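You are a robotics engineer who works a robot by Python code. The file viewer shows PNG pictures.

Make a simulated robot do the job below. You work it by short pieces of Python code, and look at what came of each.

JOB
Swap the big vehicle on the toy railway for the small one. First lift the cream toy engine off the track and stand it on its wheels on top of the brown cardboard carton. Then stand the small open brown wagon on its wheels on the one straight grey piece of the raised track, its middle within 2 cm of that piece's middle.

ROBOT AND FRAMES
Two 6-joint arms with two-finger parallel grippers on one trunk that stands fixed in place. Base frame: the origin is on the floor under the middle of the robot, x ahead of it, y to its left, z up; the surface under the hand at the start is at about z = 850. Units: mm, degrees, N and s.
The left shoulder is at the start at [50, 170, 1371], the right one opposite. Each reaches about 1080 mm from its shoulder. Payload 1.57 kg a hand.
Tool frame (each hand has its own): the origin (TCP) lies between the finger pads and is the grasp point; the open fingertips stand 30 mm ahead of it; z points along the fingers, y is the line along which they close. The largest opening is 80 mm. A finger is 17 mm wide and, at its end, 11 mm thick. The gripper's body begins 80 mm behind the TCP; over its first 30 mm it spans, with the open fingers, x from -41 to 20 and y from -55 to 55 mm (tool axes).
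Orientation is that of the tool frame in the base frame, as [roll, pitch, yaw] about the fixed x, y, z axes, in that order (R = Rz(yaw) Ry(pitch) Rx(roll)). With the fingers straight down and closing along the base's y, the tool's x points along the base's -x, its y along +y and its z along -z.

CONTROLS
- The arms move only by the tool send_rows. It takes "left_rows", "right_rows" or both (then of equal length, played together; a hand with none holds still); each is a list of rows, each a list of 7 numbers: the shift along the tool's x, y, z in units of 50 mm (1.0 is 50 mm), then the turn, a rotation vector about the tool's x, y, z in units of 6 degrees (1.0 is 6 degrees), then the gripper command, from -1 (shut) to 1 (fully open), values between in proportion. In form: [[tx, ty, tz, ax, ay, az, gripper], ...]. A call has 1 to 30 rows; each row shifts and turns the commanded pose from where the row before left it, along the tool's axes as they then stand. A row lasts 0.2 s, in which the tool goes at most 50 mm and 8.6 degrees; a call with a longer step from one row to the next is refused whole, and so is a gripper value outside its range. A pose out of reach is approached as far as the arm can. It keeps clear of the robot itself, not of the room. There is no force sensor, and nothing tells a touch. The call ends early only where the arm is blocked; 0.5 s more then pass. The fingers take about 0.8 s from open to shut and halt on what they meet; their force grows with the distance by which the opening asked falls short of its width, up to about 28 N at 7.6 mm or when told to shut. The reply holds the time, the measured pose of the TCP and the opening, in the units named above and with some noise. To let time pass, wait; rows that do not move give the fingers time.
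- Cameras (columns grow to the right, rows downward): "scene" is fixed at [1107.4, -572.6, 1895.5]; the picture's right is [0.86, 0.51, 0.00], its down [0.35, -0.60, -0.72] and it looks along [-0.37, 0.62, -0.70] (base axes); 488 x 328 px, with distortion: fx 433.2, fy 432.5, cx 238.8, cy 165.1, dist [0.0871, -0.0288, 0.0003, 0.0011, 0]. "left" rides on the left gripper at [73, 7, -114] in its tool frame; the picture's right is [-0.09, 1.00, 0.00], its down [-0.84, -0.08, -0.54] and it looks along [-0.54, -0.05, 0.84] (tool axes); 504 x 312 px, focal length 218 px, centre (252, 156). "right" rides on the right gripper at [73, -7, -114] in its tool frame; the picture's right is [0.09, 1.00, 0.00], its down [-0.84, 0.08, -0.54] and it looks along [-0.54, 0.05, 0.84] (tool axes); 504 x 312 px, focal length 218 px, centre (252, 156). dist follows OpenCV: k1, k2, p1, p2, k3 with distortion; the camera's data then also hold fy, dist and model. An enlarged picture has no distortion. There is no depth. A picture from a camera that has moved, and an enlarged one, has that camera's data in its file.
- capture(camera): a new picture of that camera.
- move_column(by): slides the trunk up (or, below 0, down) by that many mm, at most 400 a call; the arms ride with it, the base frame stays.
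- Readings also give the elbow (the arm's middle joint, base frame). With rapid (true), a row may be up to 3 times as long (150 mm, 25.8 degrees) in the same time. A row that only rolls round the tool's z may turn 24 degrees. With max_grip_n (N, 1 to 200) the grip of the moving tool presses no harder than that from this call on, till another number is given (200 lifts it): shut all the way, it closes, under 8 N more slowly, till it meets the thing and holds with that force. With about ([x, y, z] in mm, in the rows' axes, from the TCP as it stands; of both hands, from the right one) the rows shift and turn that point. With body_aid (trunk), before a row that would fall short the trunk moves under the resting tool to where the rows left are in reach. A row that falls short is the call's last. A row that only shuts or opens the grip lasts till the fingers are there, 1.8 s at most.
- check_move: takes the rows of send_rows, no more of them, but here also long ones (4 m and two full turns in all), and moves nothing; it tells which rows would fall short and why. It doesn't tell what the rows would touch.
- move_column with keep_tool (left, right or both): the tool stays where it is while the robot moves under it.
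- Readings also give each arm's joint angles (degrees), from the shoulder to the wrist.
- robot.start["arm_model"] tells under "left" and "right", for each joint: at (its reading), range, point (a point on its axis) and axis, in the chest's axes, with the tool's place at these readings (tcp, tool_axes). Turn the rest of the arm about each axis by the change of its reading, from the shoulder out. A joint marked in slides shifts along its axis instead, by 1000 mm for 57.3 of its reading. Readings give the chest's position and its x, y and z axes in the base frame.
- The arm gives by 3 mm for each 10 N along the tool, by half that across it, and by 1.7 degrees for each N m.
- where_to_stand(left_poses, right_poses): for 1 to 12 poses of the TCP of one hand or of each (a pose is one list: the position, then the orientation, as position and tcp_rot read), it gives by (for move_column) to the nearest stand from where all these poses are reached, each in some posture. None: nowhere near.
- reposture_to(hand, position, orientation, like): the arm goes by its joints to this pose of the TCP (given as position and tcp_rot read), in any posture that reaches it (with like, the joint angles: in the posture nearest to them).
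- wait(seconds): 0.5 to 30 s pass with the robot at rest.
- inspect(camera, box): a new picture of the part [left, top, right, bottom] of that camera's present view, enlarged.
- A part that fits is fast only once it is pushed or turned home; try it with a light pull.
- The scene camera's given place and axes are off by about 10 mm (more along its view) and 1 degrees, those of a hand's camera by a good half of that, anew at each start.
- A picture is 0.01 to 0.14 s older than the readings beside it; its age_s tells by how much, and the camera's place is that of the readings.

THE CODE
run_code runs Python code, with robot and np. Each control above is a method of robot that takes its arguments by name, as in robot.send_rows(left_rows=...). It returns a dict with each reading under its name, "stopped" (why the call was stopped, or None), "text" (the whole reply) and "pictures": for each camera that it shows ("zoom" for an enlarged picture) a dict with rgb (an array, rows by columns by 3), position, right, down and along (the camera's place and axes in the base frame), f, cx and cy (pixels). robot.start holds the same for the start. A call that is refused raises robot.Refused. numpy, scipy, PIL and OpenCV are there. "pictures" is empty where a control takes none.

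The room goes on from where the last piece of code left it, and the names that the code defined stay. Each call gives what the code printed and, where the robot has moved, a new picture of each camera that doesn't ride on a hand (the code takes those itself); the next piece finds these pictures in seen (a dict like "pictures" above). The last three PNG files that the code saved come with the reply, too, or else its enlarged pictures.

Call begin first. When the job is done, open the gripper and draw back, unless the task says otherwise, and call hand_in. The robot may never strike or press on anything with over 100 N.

Request:
begin()

```text
The code runs in /workdir/runs/start0.
time_s: 0.0
left_position: [561.3, 478.2, 1148.7]
left_tcp_rot: [-180.0, 0.1, 180.0]
left_gripper_width: 80.1
left_joint angles: [31.0, 0.0, 5.6, 5.6, 0.0, -90.0, -31.0]
left_elbow: [476.1, 425.7, 1369.5]
right_position: [641.1, -113.3, 1150.2]
right_tcp_rot: [-179.9, -0.1, 180.0]
right_gripper_width: 80.0
right_joint angles: [-5.5, 0.0, 5.5, 5.5, 0.0, -90.0, 5.5]
right_elbow: [542.3, -121.7, 1368.4]
trunk travel left (down, up): [-876.0, 94.0]
chest position: [2.3, 1.3, 1371.2]
chest axes: [[1.0, 0.0, -0.0012], [0.0, 1.0, -0.0006], [0.0012, 0.0006, 1.0]]
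at 0 s; pictures: scene
```

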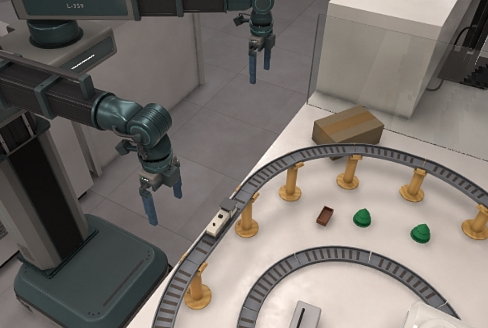

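```python
import numpy as np
from PIL import Image
print(robot.start.keys())
print(robot.start['arm_model'])
def save(p,name,scale=1):
    im=Image.fromarray(np.asarray(p['rgb']).astype(np.uint8))
    if scale!=1: im=im.resize((int(im.width*scale),int(im.height*scale)),Image.LANCZOS)
    im.save(name)
def info(p): print({k:(np.round(v,4).tolist() if not isinstance(v,str) else v) for k,v in p.items() if k!='rgb'})
r=robot.capture(camera='scene'); S0=r['pictures']['scene']; save(S0,'s.png',2.5); info(S0)
r=robot.capture(camera='left'); L0=r['pictures']['left']; save(L0,'l.png',2); info(L0)
r=robot.capture(camera='right'); R0=r['pictures']['right']; save(R0,'r.png',2); info(R0)
print(r['text'])
```

```text
dict_keys(['stopped', 'text', 'time_s', 'left_position', 'left_tcp_rot', 'left_gripper_width', 'left_joint angles', 'left_elbow', 'right_position', 'right_tcp_rot', 'right_gripper_width', 'right_joint angles', 'right_elbow', 'trunk travel left (down, up)', 'chest position', 'chest axes', 'pictures', 'arm_model'])
{'left': {'at': [31.04, 0.0, 5.64, 5.64, 0.01, -89.97, -31.04], 'range': [[-107.0, 107.0], [0.0, 0.0], [0.0, 14.0], [0.0, 14.0], [-164.0, 164.0], [-115.0, 115.0], [-172.0, 172.0]], 'point': [[48.4, 169.3, -109.1], [48.3, 169.2, 0.9], [372.5, 364.3, 1.4], [473.9, 425.4, 1.5], [473.9, 425.4, 1.5], [559.6, 476.9, 1.7], [559.7, 477.0, -63.3]], 'axis': [[-0.0012, -0.0006, 1.0], [0.0, 0.0, 0.0], [0.8568, 0.5156, 0.0014], [0.8568, 0.5156, 0.0014], [-0.8568, -0.5156, -0.0014], [0.5156, -0.8568, 0.0003], [-0.0018, -0.0007, 1.0]], 'slides': [False, False, True, True, False, False, False], 'tcp': [560.0, 477.1, -218.3], 'tool_axes': [[-1.0, 0.0001, -0.0018], [0.0001, 1.0, 0.0007], [0.0018, 0.0007, -1.0]]}, 'right': {'at': [-5.5, 0.01, 5.53, 5.53, -0.01, -89.99, 5.5], 'range':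 [[-107.0, 107.0], [0.0, 0.0], [0.0, 14.0], [0.0, 14.0], [-164.0, 164.0], [-115.0, 115.0], [-172.0, 172.0]], 'point': [[48.4, -170.7, -109.3], [48.3, -170.8, 0.7], [423.0, -134.7, 1.2], [539.0, -123.5, 1.3], [539.0, -123.5, 1.3], [638.5, -113.9, 1.5], [638.6, -113.9, -63.5]], 'axis': [[0.0012, 0.0006, -1.0], [0.0, 0.0, 0.0], [0.9954, 0.0958, 0.0013], [0.9954, 0.0958, 0.0013], [0.9954, 0.0958, 0.0013], [0.0958, -0.9954, -0.0003], [0.0015, 0.0005, -1.0]], 'slides': [False, False, True, True, False, False, False], 'tcp': [638.8, -113.8, -218.5], 'tool_axes': [[-1.0, 0.0, -0.0015], [0.0, 1.0, 0.0005], [0.0015, 0.0005, -1.0]]}}
{'position': [1107.4, -572.6, 1895.5], 'right': [0.8605, 0.5094, 0.0], 'down': [0.3542, -0.5983, -0.7187], 'along': [-0.3661, 0.6185, -0.6953], 'f': 433.2, 'cx': 238.8, 'cy': 165.1, 'fy': 432.5, 'dist': [0.0871, -0.0288, 0.0003, 0.0011, 0.0], 'model': 'radial', 'age_s': 0.095}
{'position': [489.5, 485.1, 1263.5], 'right': [0.0932, 0.9956, -0.0007], 'down': [0.8374, -0.0781, 0.541], 'along': [0.5386, -0.051, -0.841], 'f': 217.8, 'cx': 252.0, 'cy': 156.0, 'age_s': 0.018}
{'position': [570.3, -118.9, 1262.1], 'right': [-0.094, 0.9956, 0.0008], 'down': [0.8374, 0.0786, 0.5409], 'along': [0.5385, 0.0515, -0.8411], 'f': 217.8, 'cx': 252.0, 'cy': 156.0, 'age_s': 0.017}
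taken
at 0 s; pictures: s.png, l.png, r.png
```

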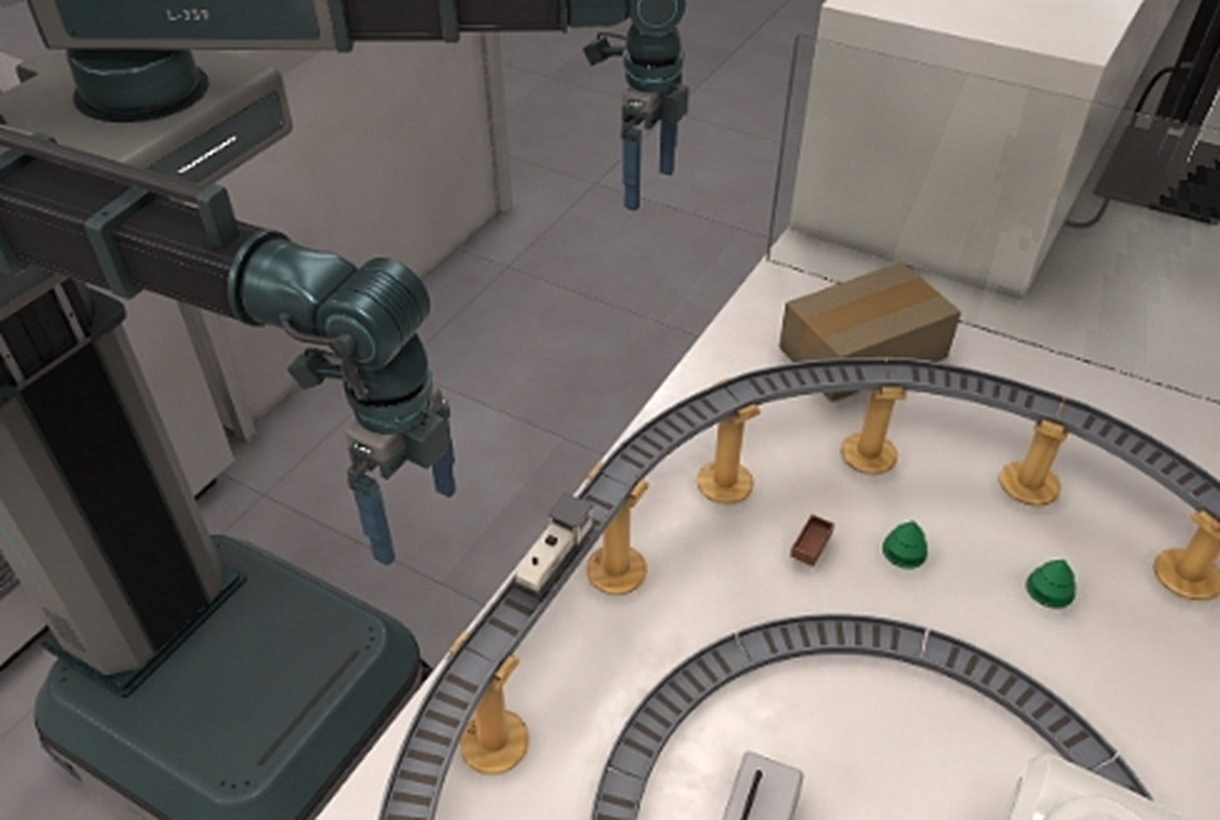

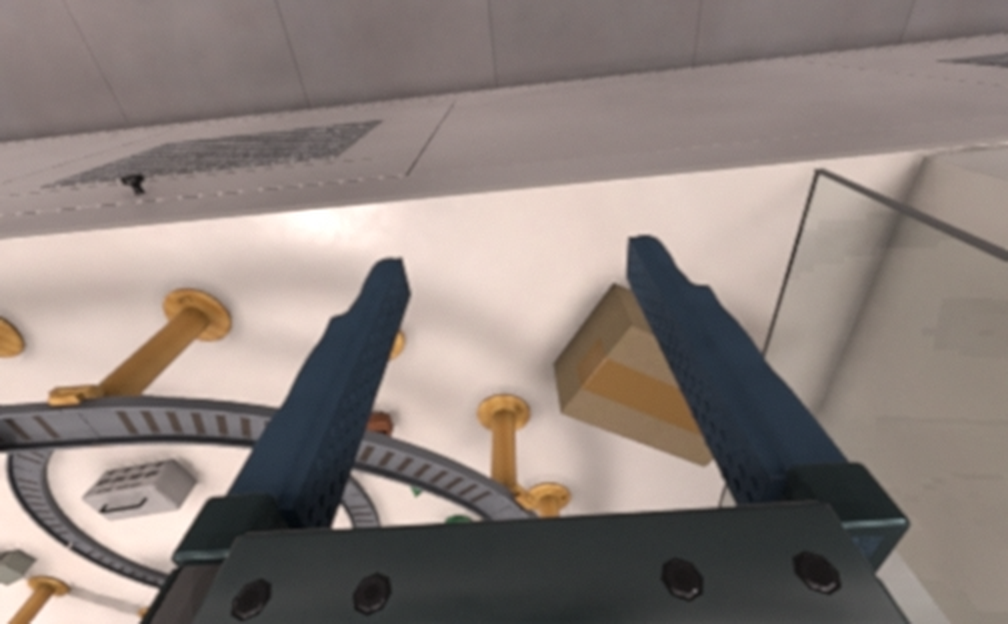

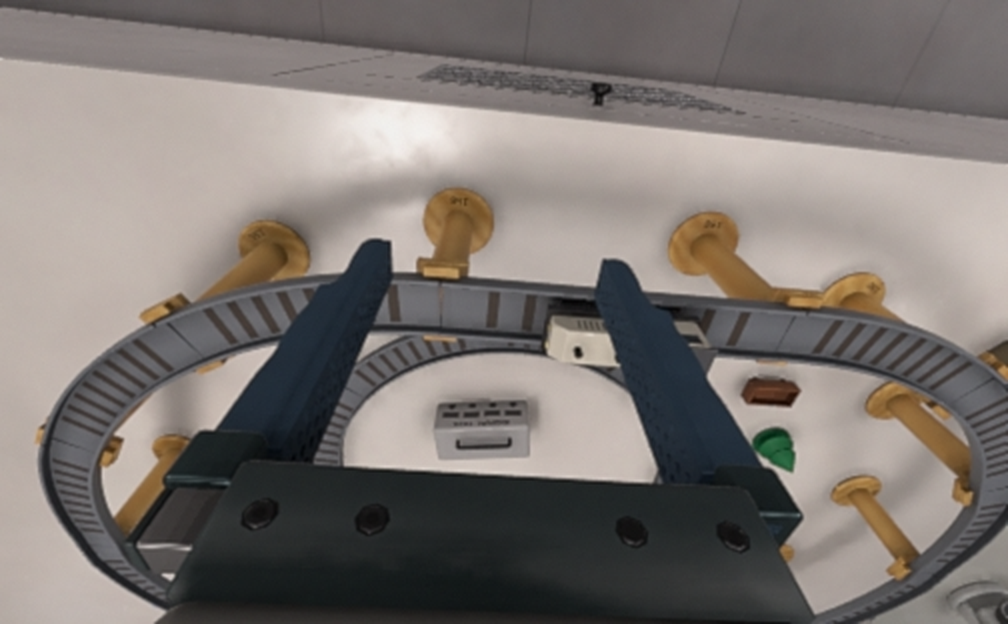

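```python
r=robot.inspect(camera='scene',box=[170,170,270,270]); Z1=r['pictures']['zoom']; save(Z1,'z1.png'); info(Z1); print(Z1['rgb'].shape)
r=robot.inspect(camera='scene',box=[295,185,375,245]); Z2=r['pictures']['zoom']; save(Z2,'z2.png'); info(Z2)
r=robot.inspect(camera='scene',box=[295,90,405,175]); Z3=r['pictures']['zoom']; save(Z3,'z3.png'); info(Z3)
```

```text
{'position': [1107.4, -572.6, 1895.5], 'right': [0.8605, 0.5094, 0.0], 'down': [0.3542, -0.5983, -0.7187], 'along': [-0.3661, 0.6185, -0.6953], 'f': 1424.4, 'cx': 305.5, 'cy': -16.2, 'age_s': 0.095}
(327, 488, 3)
{'position': [1107.4, -572.6, 1895.5], 'right': [0.8605, 0.5094, 0.0], 'down': [0.3542, -0.5983, -0.7187], 'along': [-0.3661, 0.6185, -0.6953], 'f': 2368.9, 'cx': -278.1, 'cy': -108.2, 'age_s': 0.095}
{'position': [1107.4, -572.6, 1895.5], 'right': [0.8605, 0.5094, 0.0], 'down': [0.3542, -0.5983, -0.7187], 'along': [-0.3661, 0.6185, -0.6953], 'f': 1672.8, 'cx': -180.9, 'cy': 289.2, 'age_s': 0.095}
at 0 s; pictures: z1.png, z2.png, z3.png
```

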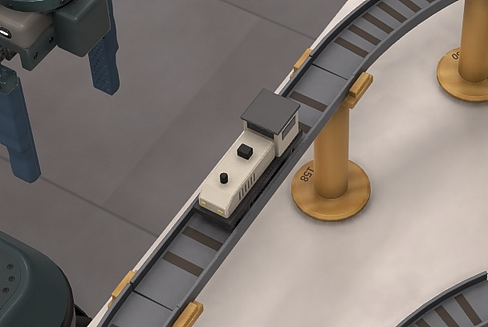

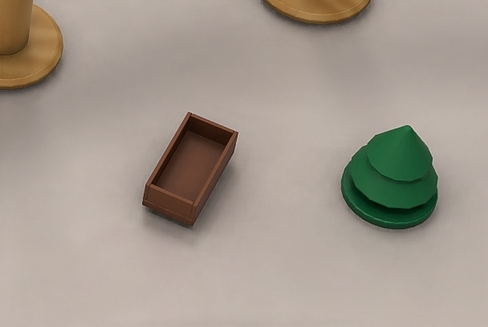

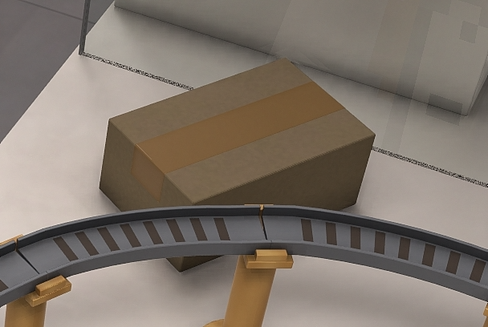

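```python
import cv2
from scipy.spatial.transform import Rotation as Rot
def ray(p,u,v):
    fy=p.get('fy',p['f'])
    x=(u-p['cx'])/p['f']; y=(v-p['cy'])/fy
    if 'dist' in p:
        K=np.array([[p['f'],0,p['cx']],[0,fy,p['cy']],[0,0,1.]])
        x,y=cv2.undistortPoints(np.array([[[u,v]]],float),K,np.array(p['dist'],float))[0,0]
    d=x*np.array(p['right'])+y*np.array(p['down'])+np.array(p['along'])
    return np.array(p['position'],float),d/np.linalg.norm(d)
def atz(p,u,v,z):
    o,d=ray(p,u,v); return o+d*(z-o[2])/d[2]
def tri(*obs):
    A=np.zeros((3,3));b=np.zeros(3);rs=[ray(*o) for o in obs]
    for o,d in rs:
        M=np.eye(3)-np.outer(d,d);A+=M;b+=M@o
    X=np.linalg.solve(A,b)
    return np.round(X,1),[round(float(np.linalg.norm(np.cross(X-o,d))),1) for o,d in rs]
def proj(p,X):
    q=np.array(X,float)-np.array(p['position'])
    x=q@np.array(p['right'])/(q@np.array(p['along'])); y=q@np.array(p['down'])/(q@np.array(p['along']))
    if 'dist' in p:
        k1,k2,p1,p2,k3=p['dist'];r2=x*x+y*y;k=1+k1*r2+k2*r2*r2
        x,y=x*k+2*p1*x*y+p2*(r2+2*x*x), y*k+p1*(r2+2*y*y)+2*p2*x*y
    return np.array([p['cx']+p['f']*x,p['cy']+p.get('fy',p['f'])*y])
print('chimney',tri((Z1,224,176),(R0,578/2,353/2)))
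print('pier158 base',tri((Z1,331,192),(R0,703/2,243/2)))
print('pier2 base',tri((S0,494/2.5,740/2.5),(R0,458/2,220/2)))
print('wagon',tri((Z2,192,160),(R0,771/2,393/2)))
print('joint1',tri((Z1,152,302),(R0,441/2,305/2)))
print('joint2',tri((Z1,329,71),(R0,790/2,333/2)))
for uv in [(108,118),(283,57),(376,134),(193,203)]: print(atz(Z3,*uv,920))
print('carton', tri((Z3,108,118),(L0,638/2,330/2)), tri((Z3,193,203),(L0,561/2,412/2)), tri((Z3,376,134),(L0,708/2,464/2)))
r=robot.inspect(camera='right',box=[190,100,430,220]); ZR=r['pictures']['zoom']; save(ZR,'z1.png',2); info(ZR)
```

```text
chimney (array([ 723.4,  -53.2, 1068.6]), [10.0, 10.0])
pier158 base (array([726.5, 101.6, 874.6]), [12.5, 12.5])
pier2 base (array([ 723.4, -141.9,  878.2]), [6.4, 6.4])
wagon (array([907.9, 255. , 880.5]), [18.6, 18.6])
joint1 (array([ 721. , -141.1, 1028.4]), [4.3, 4.3])
joint2 (array([ 724.1,  103.3, 1027.3]), [13.5, 13.5])
[709.29314773 631.90967391 920.        ]
[818.07277756 807.94548163 920.        ]
[932.83836105 736.50263652 920.        ]
[822.84761477 558.39147848 920.        ]
carton (array([721.7, 584.3, 953.5]), [4.6, 4.6]) (array([827.7, 517.8, 945.9]), [8.1, 8.1]) (array([935. , 688.2, 942.2]), [11.6, 11.6])
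{'position': [570.3, -118.9, 1262.1], 'right': [-0.094, 0.9956, 0.0008], 'down': [0.8374, 0.0786, 0.5409], 'along': [0.5385, 0.0515, -0.8411], 'f': 457.4, 'cx': 130.2, 'cy': 147.6, 'age_s': 0.017}
at 0 s; pictures: z1.png
```

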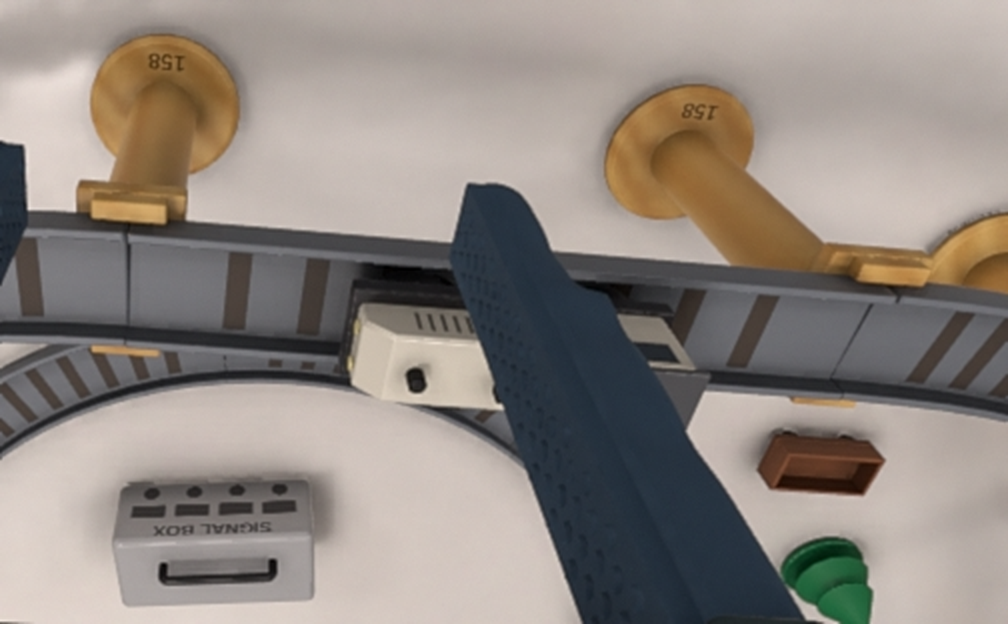

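```python
def Rm(rpy): return Rot.from_euler('xyz',rpy,degrees=True)
ST={}
def upd(r):
    for k,v in r.items():
        if k not in('pictures','text'): ST[k]=v
    return r
upd(robot.start)
GR={'left':1.0,'right':1.0}
def pose(h): return np.array(ST[h+'_position'],float),Rm(ST[h+'_tcp_rot'])
def mkrows(p0,R0_,p1,R1,g,step=30.,astep=6.,n=None):
    rv=(R0_.inv()*R1).as_rotvec(degrees=True)
    if n is None: n=max(1,int(np.ceil(max(np.linalg.norm(p1-p0)/step,np.linalg.norm(rv)/astep))))
    rows=[];R=R0_
    for i in range(n):
        d=R.inv().apply((p1-p0)/n)
        rows.append([*(d/50),*(rv/n/6),g]); R=R*Rot.from_rotvec(rv/n,degrees=True)
    return [[float(x) for x in r] for r in rows]
def down(yaw=0,tilt=0):
    # fingers down; yaw about base z from the start posture; tilt about tool y
    return Rot.from_euler('z',yaw,degrees=True)*Rm([180,0,180])*Rot.from_euler('y',tilt,degrees=True)
def show():
    for h in('left','right'): print(h,ST[h+'_position'],ST[h+'_tcp_rot'],ST[h+'_gripper_width'],ST[h+'_joint angles'])
    print('chest',ST['chest position'],'t',ST['time_s'],'stopped',ST.get('stopped'))
def chk(h,p1,R1=None):
    p0,R0_=pose(h); R1=R0_ if R1 is None else R1
    r=robot.check_move(**{h+'_rows':mkrows(p0,R0_,np.array(p1,float),R1,GR[h])}); print(r['text'])
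chk('right',[641,-113,1200]); chk('right',[641,-113,1000]); chk('left',[723,-20,1150],down(-90)); chk('left',[723,-20,1150],down(90))
for uv in [(0,238),(500,198),(1008,147)]: print('edge',atz(L0,uv[0]/2,uv[1]/2,860))
for uv in [(0,57),(500,113),(1008,163)]: print('edge',atz(R0,uv[0]/2,uv[1]/2,860))
print('glass top corner',tri((S0,800/2.5,36/2.5),(L0,818/2,172/2)))
print('glass foot',atz(S0,768/2.5,260/2.5,860),atz(S0,1220/2.5,403/2.5,860))
```

```text
right hand would fall short: row 1, 2 (row 1: the arm can't take that pose from this posture; short by 25.0 mm and 0.0 degrees; the last pose is in reach with the trunk moved by 50.0 mm; with body_aid the robot looks for a place from which the rows are in reach)
right hand would fall short: row 1, 2, 3, 4, 5, 6 (row 1: the arm can't take that pose from this posture; short by 25.0 mm and 0.0 degrees; the last pose is in reach with the trunk moved by -150.0 mm; with body_aid the robot looks for a place from which the rows are in reach)
left hand would fall short: row 14 (row 14: the arm can't take that pose from this posture; short by 10.0 mm and 2.0 degrees; no clear posture reaches the last pose from here; with body_aid the robot looks for a place from which the rows are in reach)
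left hand would fall short: row 14 (row 14: the arm can't take that pose from this posture; short by 10.0 mm and 2.0 degrees; no clear posture reaches the last pose from here; with body_aid the robot looks for a place from which the rows are in reach)
edge [614.39350831 -29.90121447 860.        ]
edge [620.33040465 468.79580604 860.        ]
edge [616.41611072 920.89708664 860.        ]
edge [ 624.8009625 -516.7585559  860.       ]
edge [ 628.24000685 -116.51670995  860.        ]
edge [626.50542805 342.56437444 860.        ]
glass top corner (array([ 593.1,  605.8, 1231. ]), [110.7, 110.7])
glass foot [618.26624183 791.57797149 860.        ] [1277.31236503  794.18714987  860.        ]
at 0 s; pictures: scene
```

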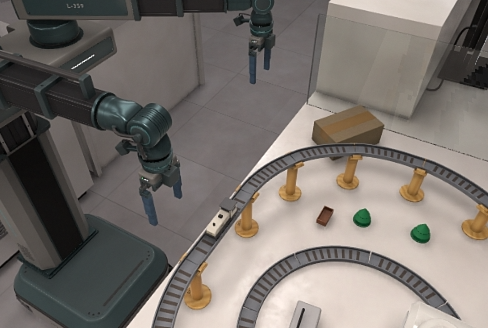

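```python
def go(h,p1,R1=None,step=30.,astep=6.,keepz=True,check=True,**kw):
    p0,R0_=pose(h); R1=R0_ if R1 is None else R1
    p1=np.array(p1,float)
    if len(p1)==2: p1=np.array([p1[0],p1[1],p0[2]])
    rows=mkrows(p0,R0_,p1,R1,GR[h],step,astep)
    assert len(rows)<=30,len(rows)
    if check:
        t=robot.check_move(**{h+'_rows':rows})['text']
        if 'short' in t and 'would fall short' in t:
            print('CHECK:',t); raise RuntimeError('short')
    r=upd(robot.send_rows(**{h+'_rows':rows},**kw))
    if r['stopped']: print('STOPPED',r['stopped'])
    return r
def cap(c,name=None,scale=2):
    r=upd(robot.capture(camera=c)); p=r['pictures'][c]
    if name: save(p,name,scale)
    return p
def zoom(c,box,name=None,scale=2):
    r=upd(robot.inspect(camera=c,box=[int(b) for b in box])); p=r['pictures']['zoom']
    if name: save(p,name,scale)
    return p
r=go('right',[500,-380]); print(r['text'])
r=go('left',[640,250],down(0)); show()
L1=cap('left','l1.png')
r=go('left',[660,-20],down(0)); show()
L2=cap('left','l2.png')
```

```text
time_s: 2.9
left_position: [561.6, 478.0, 1149.0]
left_tcp_rot: [-180.0, 0.0, 180.0]
left_gripper_width: 80.1
left_joint angles: [31.0, 0.0, 5.7, 5.7, 0.0, -90.0, -31.0]
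left_elbow: [476.1, 425.7, 1369.5]
right_position: [501.3, -378.7, 1149.8]
right_tcp_rot: [-179.9, -0.1, 180.0]
right_gripper_width: 80.0
right_joint angles: [24.9, 0.0, 2.8, 2.8, 0.0, -90.0, -24.9]
right_elbow: [409.8, -336.2, 1371.6]
right joints allow a turn about the tool's z of: [0.0, 0.0]
trunk travel left (down, up): [-876.0, 94.0]
chest position: [2.0, 0.8, 1371.2]
chest axes: [[1.0, 0.0, -0.0011], [0.0, 1.0, -0.0002], [0.0011, 0.0002, 1.0]]
left [639.7, 250.2, 1149.7] [180.0, -0.2, -180.0] 80.1 [7.7, 0.0, 5.6, 5.6, -0.1, -90.1, -7.7]
right [501.8, -378.7, 1149.4] [-179.9, -0.1, 180.0] 80.0 [24.9, 0.0, 2.8, 2.8, -0.1, -90.0, -24.9]
chest [1.7, -0.9, 1370.2] t 5.0 stopped None
left [662.1, -20.7, 1149.4] [180.0, -0.1, -180.0] 80.1 [-17.4, 0.0, 6.9, 6.9, -0.1, -90.1, 17.4]
right [501.8, -379.0, 1149.3] [-179.9, -0.1, 180.0] 80.0 [24.9, 0.0, 2.8, 2.8, -0.1, -90.0, -24.9]
chest [1.7, -1.3, 1370.2] t 7.5 stopped None
at 7 s; pictures: scene, l1.png, l2.png
```

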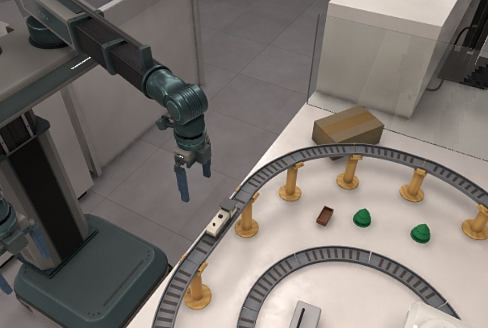

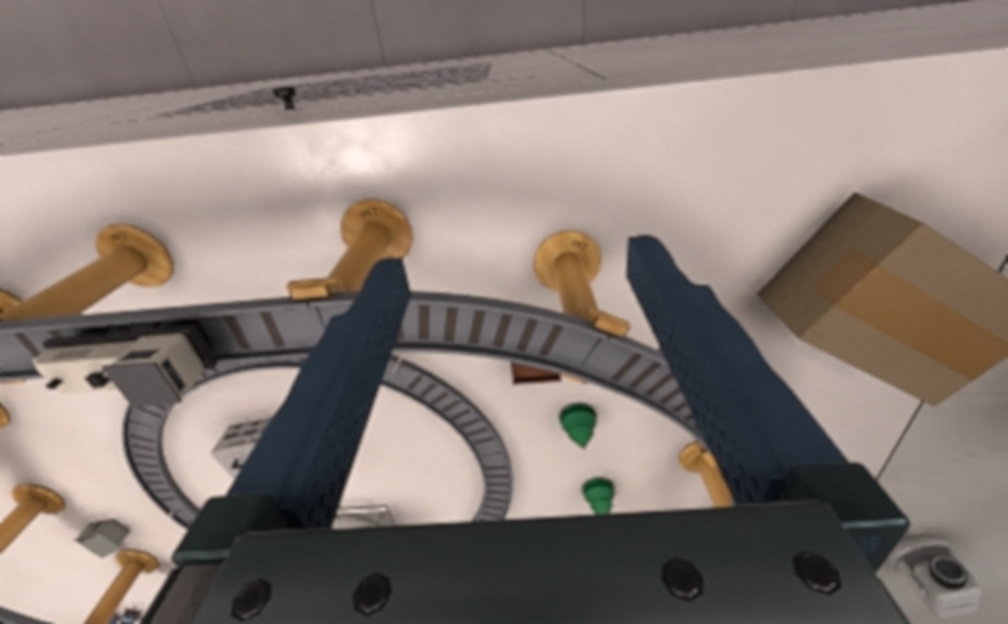

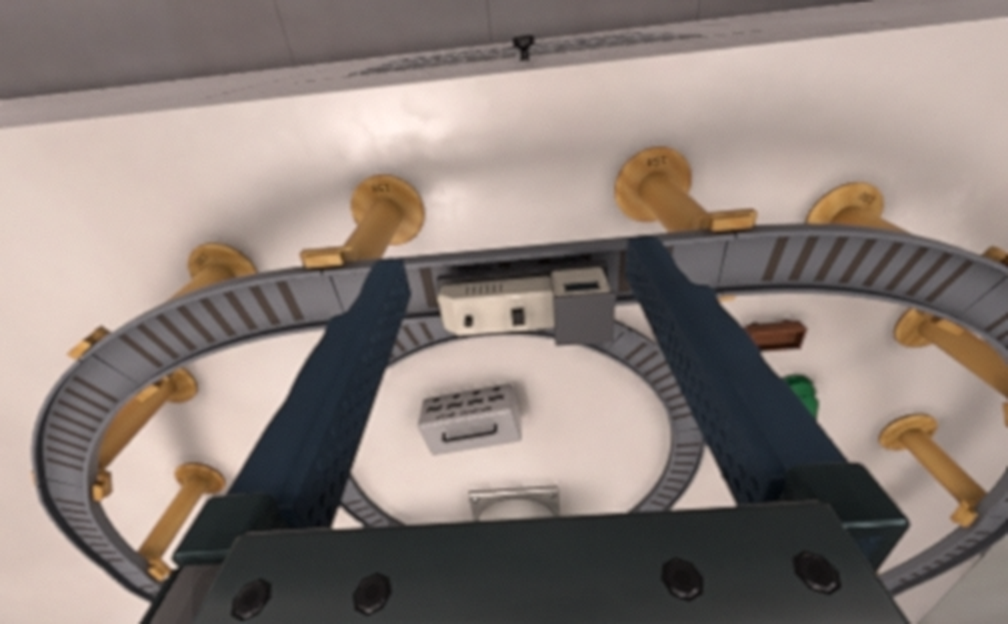

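```python
A1=zoom('left',[140,80,390,200],'a1.png'); info(A1)
A1b=zoom('left',[205,115,325,190],'a1b.png'); info(A1b)
r=go('left',[775,-20],down(0)); show()
L3=cap('left','l3.png')
```

```text
{'position': [590.1, -17.2, 1263.5], 'right': [0.0925, 0.9957, 0.002], 'down': [0.8378, -0.0789, 0.5401], 'along': [0.538, -0.0482, -0.8416], 'f': 439.1, 'cx': 225.8, 'cy': 188.3, 'age_s': 0.016}
{'position': [590.1, -17.2, 1263.5], 'right': [0.0925, 0.9957, 0.002], 'down': [0.8378, -0.0789, 0.5401], 'along': [0.538, -0.0482, -0.8416], 'f': 906.0, 'cx': 197.9, 'cy': 170.6, 'age_s': 0.016}
left [773.5, -18.1, 1148.2] [-179.9, 0.4, -180.0] 80.1 [-14.5, 0.0, 9.9, 9.9, 0.1, -89.5, 14.5]
right [501.3, -379.0, 1149.3] [-179.9, -0.1, 180.0] 80.0 [24.9, 0.0, 2.8, 2.8, 0.0, -90.0, -24.9]
chest [1.8, -1.2, 1370.2] t 8.9 stopped None
at 9 s; pictures: scene, a1.png, a1b.png, l3.png
```

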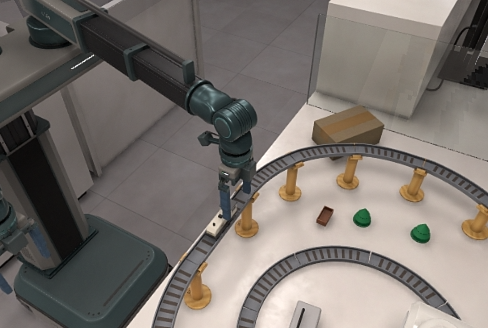

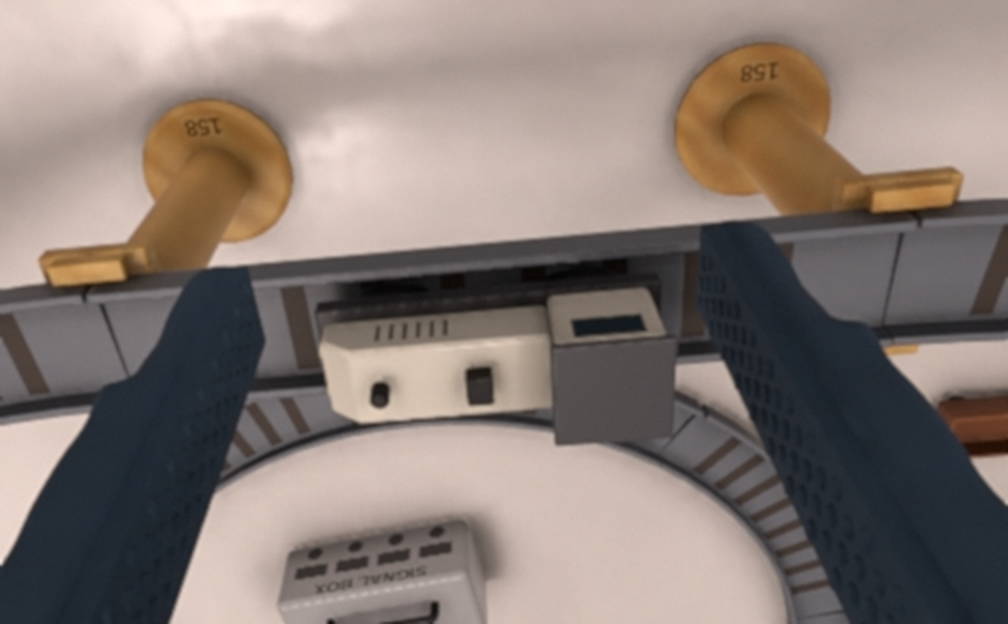

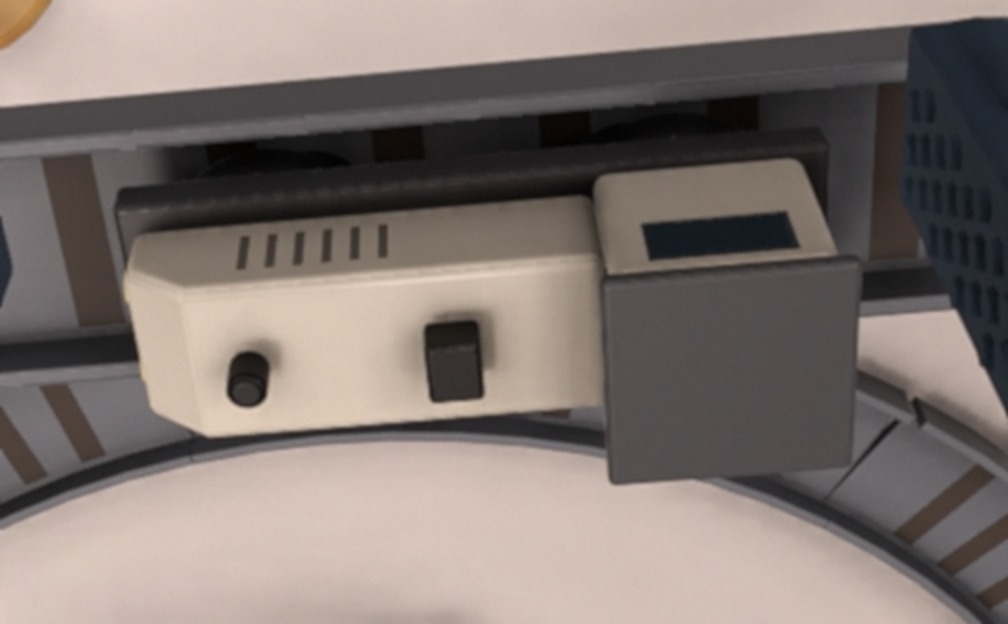

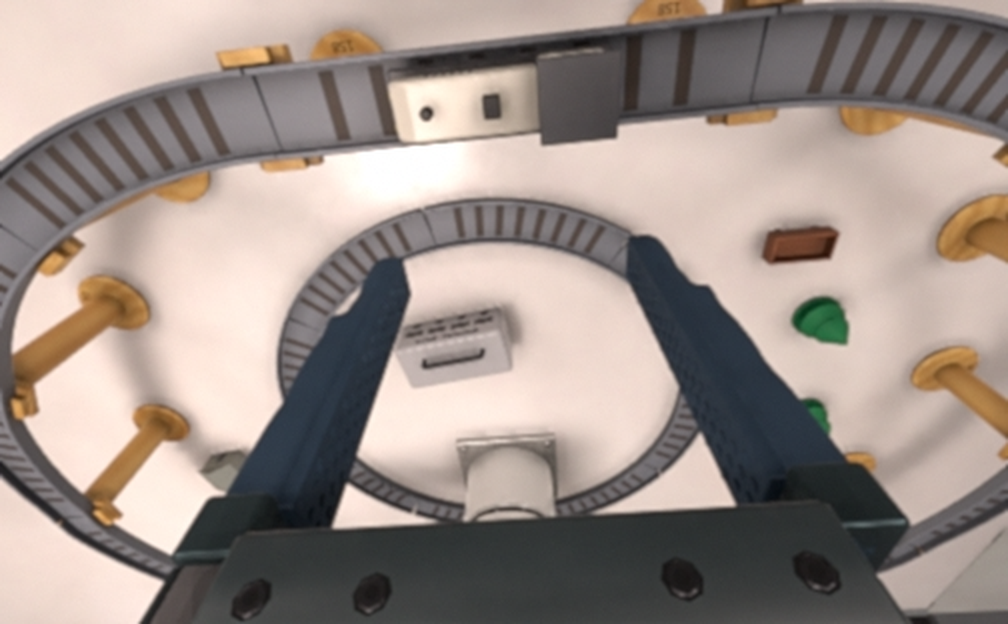

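```python
upd(robot.wait(seconds=0.7)); show()
A2=zoom('left',[100,0,410,110],'a2.png'); info(A2)
A2b=zoom('left',[190,5,320,90],'a2b.png'); info(A2b)
A2w=zoom('left',[360,95,444,147],'a2w.png'); info(A2w)
```

```text
left [773.6, -18.0, 1148.1] [-179.9, 0.4, -180.0] 80.1 [-14.5, 0.0, 9.9, 9.9, 0.0, -89.5, 14.5]
right [501.6, -379.0, 1149.3] [-179.9, -0.1, 180.0] 80.0 [24.9, 0.0, 2.8, 2.8, -0.1, -90.0, -24.9]
chest [1.9, -1.2, 1370.2] t 9.6 stopped None
{'position': [700.8, -12.1, 1262.0], 'right': [0.0921, 0.9957, -0.0007], 'down': [0.8334, -0.0767, 0.5474], 'along': [0.5449, -0.051, -0.837], 'f': 354.1, 'cx': 247.1, 'cy': 253.6, 'age_s': 0.025}
{'position': [700.8, -12.1, 1262.0], 'right': [0.0921, 0.9957, -0.0007], 'down': [0.8334, -0.0767, 0.5474], 'along': [0.5449, -0.051, -0.837], 'f': 799.4, 'cx': 241.0, 'cy': 554.3, 'age_s': 0.025}
{'position': [700.8, -12.1, 1262.0], 'right': [0.0921, 0.9957, -0.0007], 'down': [0.8334, -0.0767, 0.5474], 'along': [0.5449, -0.051, -0.837], 'f': 1306.7, 'cx': -648.0, 'cy': 366.0, 'age_s': 0.025}
at 10 s; pictures: scene, a2.png, a2b.png, a2w.png
```

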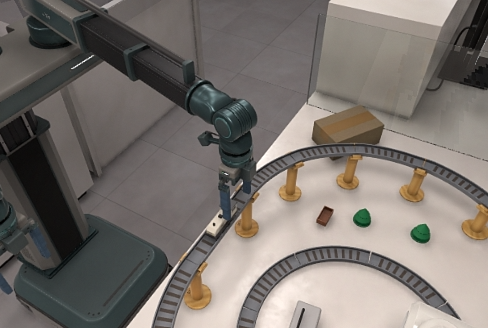

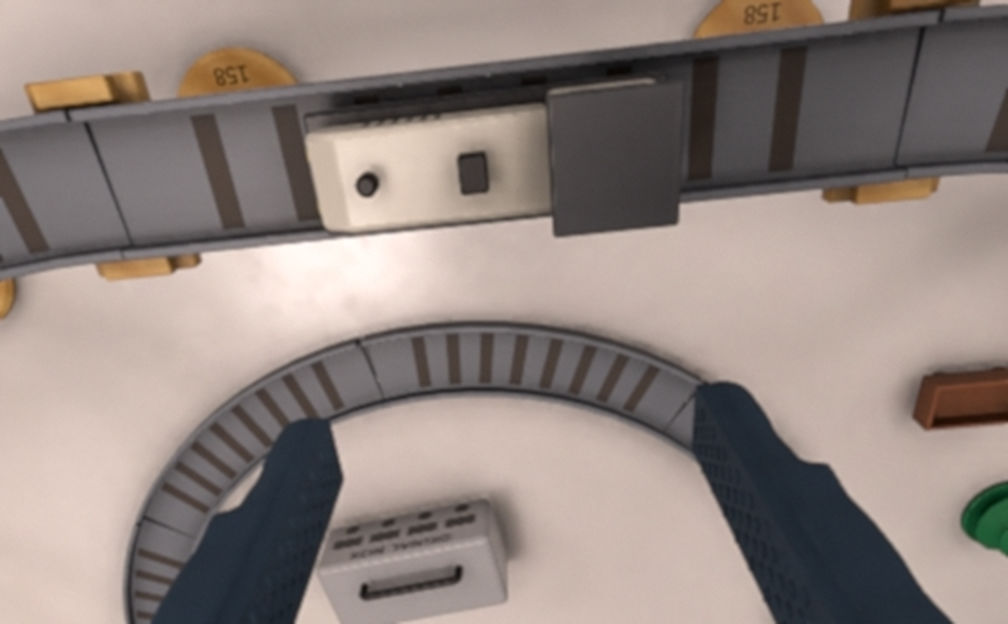

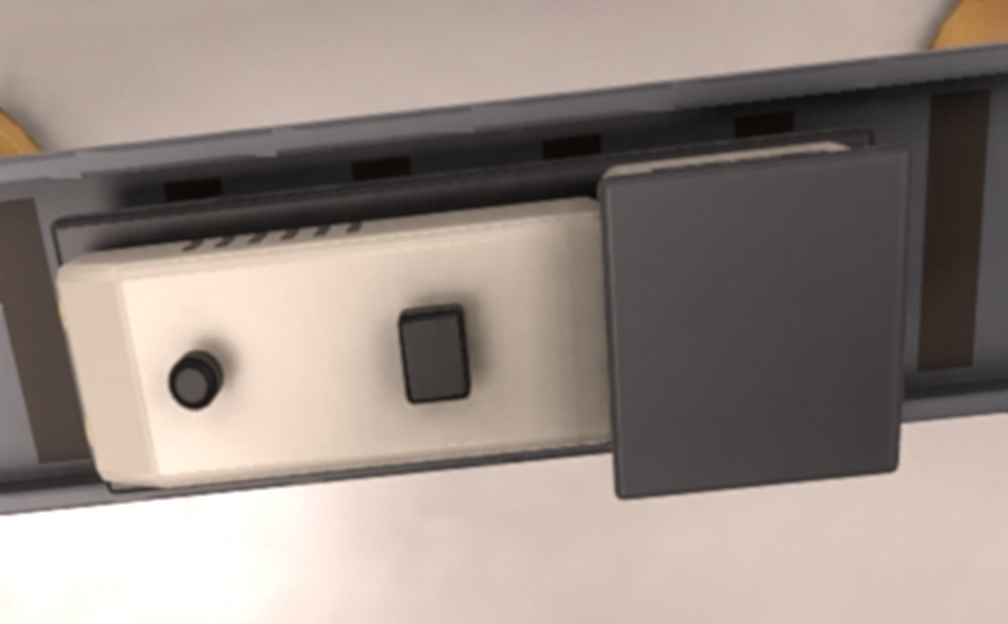

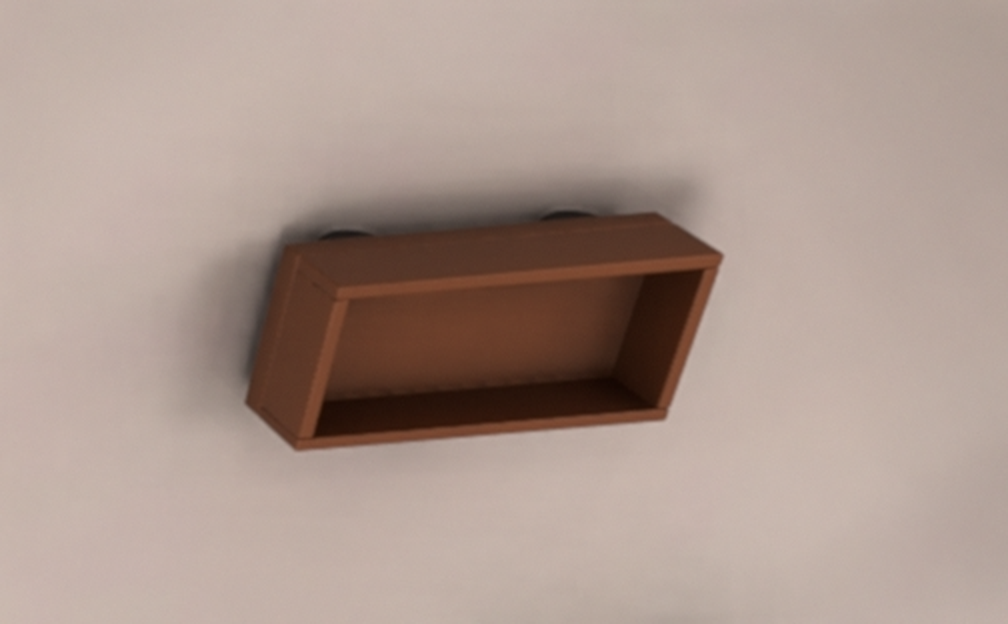

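```python
r=go('left',[722,30],down(-90)); upd(robot.wait(seconds=0.5)); show()
L4=cap('left','l4.png')
A3=zoom('left',[170,60,340,200],'a3.png'); info(A3)
```

```text
left [722.3, 28.2, 1148.8] [-179.8, 0.1, 90.1] 80.1 [-11.9, 0.0, 8.2, 8.2, 0.0, -90.1, -78.1]
right [501.5, -378.9, 1149.3] [-179.9, -0.1, 180.0] 80.0 [24.9, 0.0, 2.8, 2.8, -0.1, -90.0, -24.9]
chest [1.8, -1.1, 1370.2] t 13.7 stopped None
{'position': [728.1, 100.5, 1264.1], 'right': [0.9957, -0.0923, -0.0017], 'down': [-0.0767, -0.8376, 0.5409], 'along': [-0.0514, -0.5383, -0.8411], 'f': 485.4, 'cx': 245.3, 'cy': 213.9, 'age_s': 0.036}
at 14 s; pictures: scene, l4.png, a3.png
```

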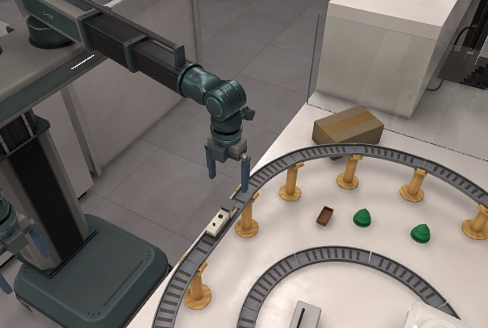

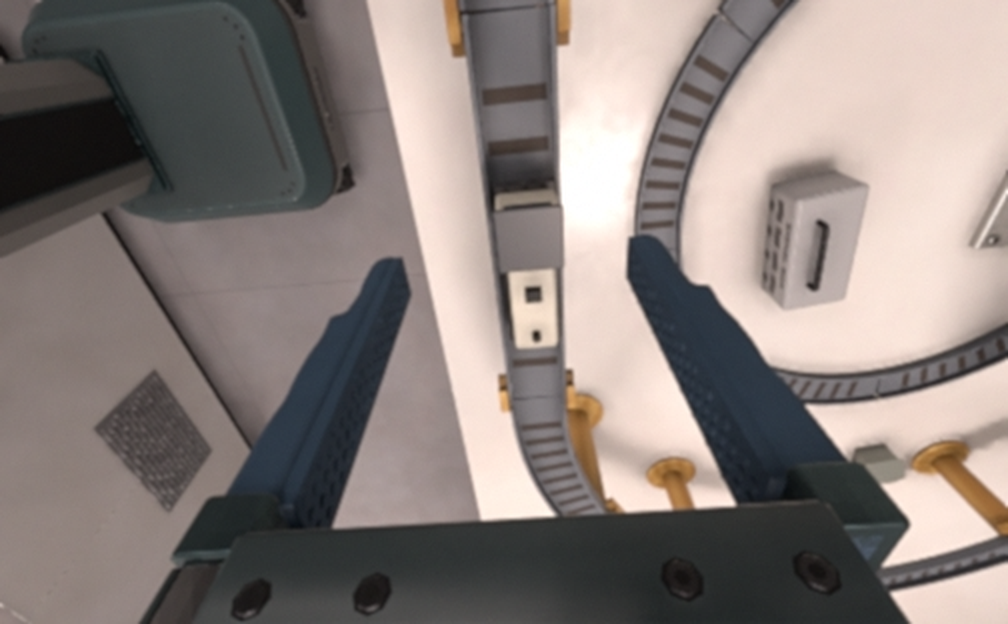

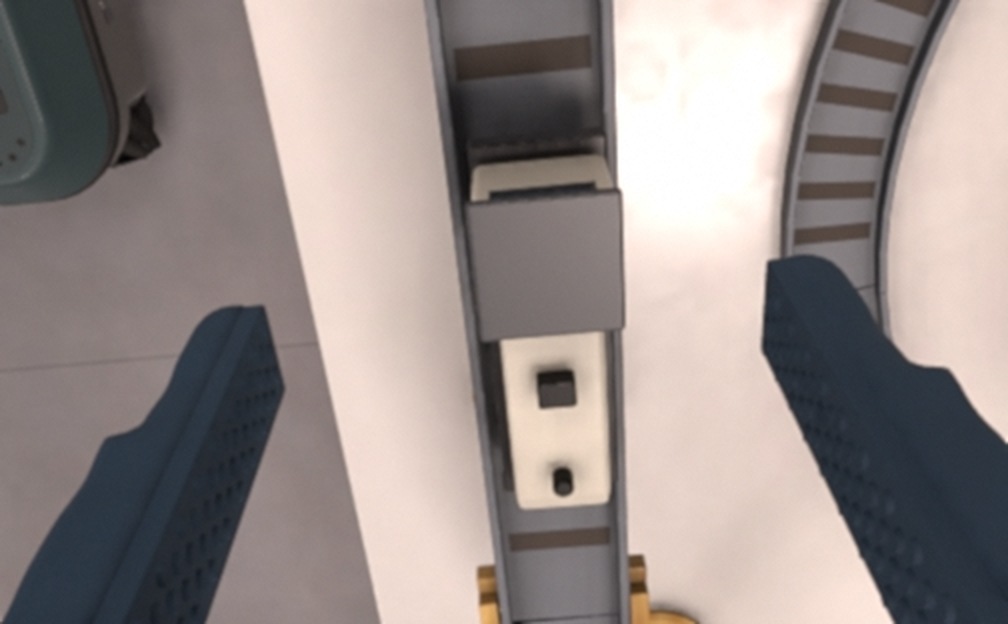

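```python
A3b=zoom('left',[225,80,305,190],'a3b.png'); info(A3b)
r=go('left',[722,-10],down(0)); r=go('left',[722,-50],down(90)); upd(robot.wait(seconds=0.5)); show()
L5=cap('left','l5.png')
A4=zoom('left',[190,70,310,200],'a4.png'); info(A4)
```

```text
{'position': [728.1, 100.5, 1264.1], 'right': [0.9957, -0.0923, -0.0017], 'down': [-0.0767, -0.8376, 0.5409], 'along': [-0.0514, -0.5383, -0.8411], 'f': 617.7, 'cx': 215.1, 'cy': 215.6, 'age_s': 0.036}
left [720.6, -50.4, 1149.0] [179.5, 0.1, -90.4] 80.1 [-18.1, 0.0, 8.8, 8.8, 0.0, -90.4, 107.8]
right [501.5, -379.1, 1149.3] [-179.9, -0.1, 180.0] 80.0 [24.9, 0.0, 2.8, 2.8, -0.1, -90.0, -24.9]
chest [1.8, -1.3, 1370.2] t 20.9 stopped None
{'position': [716.3, -123.8, 1262.5], 'right': [-0.9951, 0.0983, 0.0066], 'down': [0.0862, 0.8353, 0.543], 'along': [0.0479, 0.5409, -0.8397], 'f': 522.7, 'cx': 256.8, 'cy': 206.4, 'age_s': 0.025}
at 21 s; pictures: scene, a3b.png, l5.png, a4.png
```

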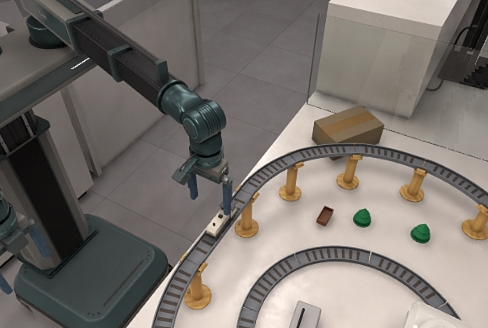

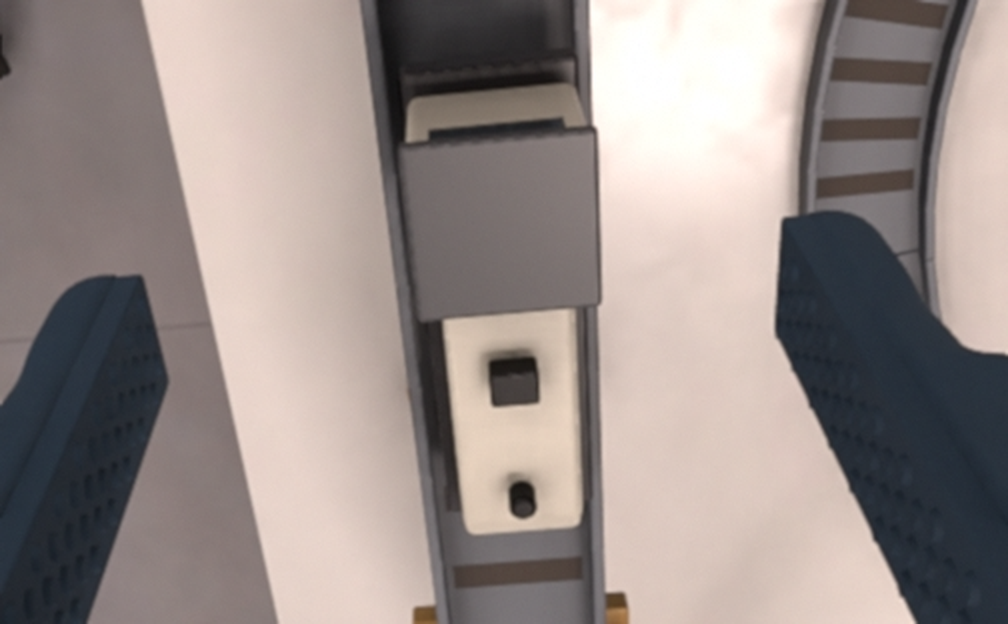

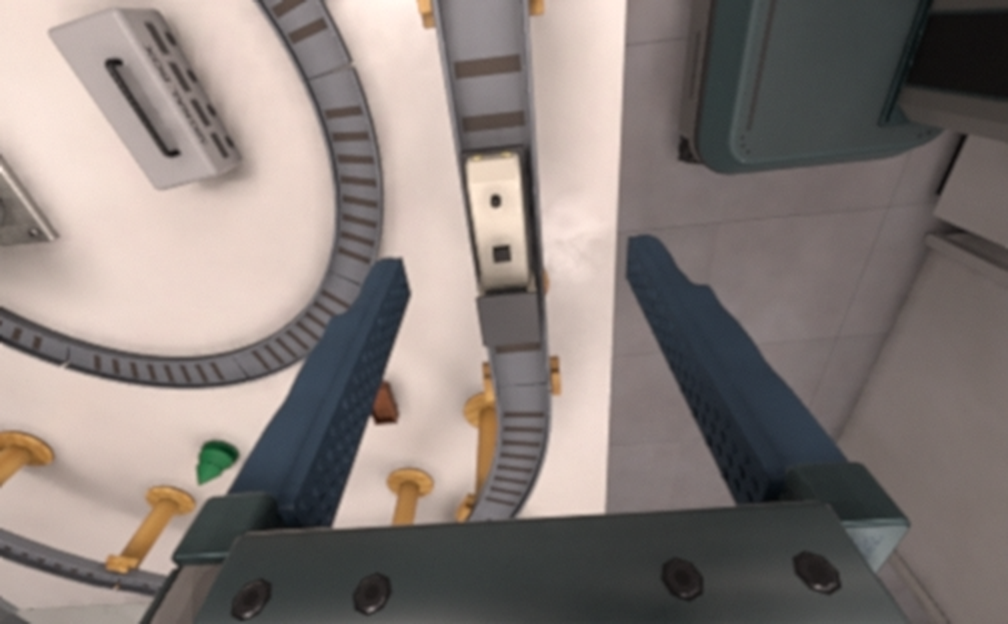

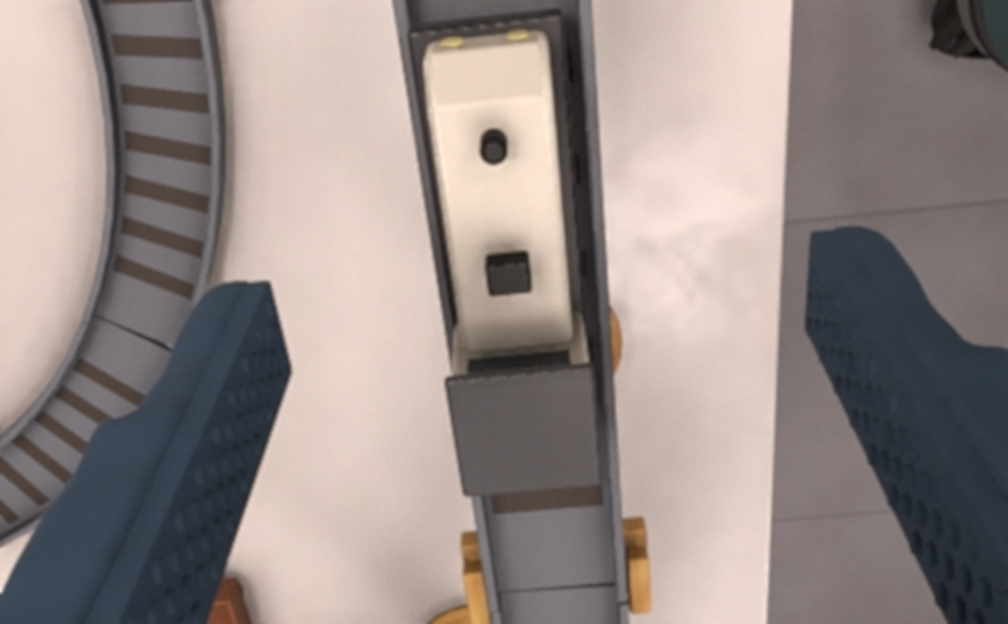

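```python
from scipy.optimize import least_squares
OBS={
'roof--':[(A1b,607,282),(A2b,605,181),(A3b,419,321),(A4,591,367)],
'roof-+':[(A1b,858,264),(A2b,908,150),(A3b,401,147),(A4,599,484)],
'roof++':[(A1b,851,463),(A2b,897,470),(A3b,596,130),(A4,465,495)],
'roof+-':[(A1b,612,483),(A2b,618,498),(A3b,600,303),(A4,447,380)],
'chim':[(A1b,247,388),(A2b,192,383),(A3b,523,506),(A4,494,150)],
'dome':[(A1b,455,372),(A2b,435,359),(A3b,514,388),(A4,509,279)],
'chassF-':[(A1b,120,205),(A2b,55,226),(A4,560,16)],
'chassF+':[(A2b,110,490),(A4,413,36)],
'chassR-':[(A1b,827,145),(A2b,873,134),(A3b,402,76)],
'hood-':[(A1b,188,297),(A2b,124,280),(A3b,466,533),(A4,549,95)],
'hood+':[(A1b,205,436),(A2b,160,475),(A3b,582,527),(A4,437,103)],
'j+ +x':[(A2,897,163),(A4,499,592),(L4,551,4),(A1,882,325)],
'j+ -x':[(A2,921,28),(A4,615,585),(L4,466,12)],
'j- +x':[(A2,132,245),(L4,560,396),(A1,128,378)],
'j- -x':[(A2,88,123),(L4,513,400)],
'wall+ -x':[(A1,917,222),(A2,941,14)],
'wall- -x':[(A1,86,297),(A2,68,115)],
'wag--':[(A2w,335,291)],
}
def corr(p,c):
    # c: translation (cam axes) and rotation (deg, cam axes)
    M=np.array([p['right'],p['down'],p['along']]).T
    M2=M@Rot.from_rotvec(c[3:6],degrees=True).as_matrix()
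    q=dict(p); q['position']=np.array(p['position'])+M@c[:3]; q['right'],q['down'],q['along']=M2.T
    return q
def ba(OBS,extra=None):
    names=[k for k in OBS if len(OBS[k])>1]
    X0=np.array([tri(*[(p,u/2,v/2) for p,u,v in OBS[k]])[0] for k in names])
    def f(x):
        c=x[:6];X=x[6:].reshape(-1,3);res=[]
        for k,P in zip(names,X):
            for p,u,v in OBS[k]:
                res+=list((proj(corr(p,c),P)-[u/2,v/2])/p['f']*250/0.7)
        res+=list(c[:3]/4)+list(c[3:]/0.5)
        if extra: res+=list(extra(c))
        return np.array(res)
    s=least_squares(f,np.r_[np.zeros(6),X0.ravel()])
    print('c',np.round(s.x[:6],2),'rms',np.sqrt(np.mean(s.fun**2)))
    out={}
    for k,P,P0 in zip(names,s.x[6:].reshape(-1,3),X0): print(k,np.round(P,1),P0); out[k]=P
    return s.x[:6],out
cL,PT=ba(OBS)
ZF=zoom('left',[170,105,370,190],'zf.png'); info(ZF); PF=pose('left')
```

```text
c [-4.06  0.23  0.64  0.1   0.15 -0.64] rms 0.7133123832901754
roof-- [ 712.4   -4.6 1060.6] [ 712.6   -2.3 1061.8]
roof-+ [ 712.2   28.2 1060.2] [ 712.7   30.4 1061.8]
roof++ [ 745.    28.8 1060. ] [ 745.3   30.8 1061.6]
roof+- [ 745.5   -4.2 1060.1] [ 745.6   -2.1 1061.4]
chim [ 729.8  -54.  1053.7] [ 729.5  -51.8 1054.4]
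dome [ 729.4  -24.9 1053.8] [ 729.3  -22.6 1054.8]
chassF- [ 713.7  -73.1 1027.2] [ 712.3  -70.1 1026.2]
chassF+ [ 745.6  -72.4 1030.4] [ 744.5  -70.1 1022.9]
chassR- [ 711.7   30.7 1027.8] [ 713.4   33.5 1030.9]
hood- [ 718.   -61.9 1048.7] [ 717.4  -59.6 1049.9]
hood+ [ 741.1  -62.3 1048.6] [ 740.8  -60.2 1049.7]
j+ +x [ 744.9  110.6 1006. ] [ 746.1  111.6 1008.6]
j+ -x [ 706.2  110.4 1005.4] [ 707.7  111.4 1008.4]
j- +x [ 748.5 -149.5 1002.6] [ 747.8 -145.7 1005. ]
j- -x [ 710.5 -147.  1008. ] [ 711.  -137.5 1018. ]
wall+ -x [ 703.6  108.8 1017.4] [ 705.3  112.9 1018.6]
wall- -x [ 707.8 -146.8 1018.1] [ 706.8 -142.5 1017.8]
{'position': [716.3, -123.8, 1262.5], 'right': [-0.9951, 0.0983, 0.0066], 'down': [0.0862, 0.8353, 0.543], 'along': [0.0479, 0.5409, -0.8397], 'f': 548.8, 'cx': 206.6, 'cy': 177.4, 'age_s': 0.025}
at 21 s; pictures: zf.png
```

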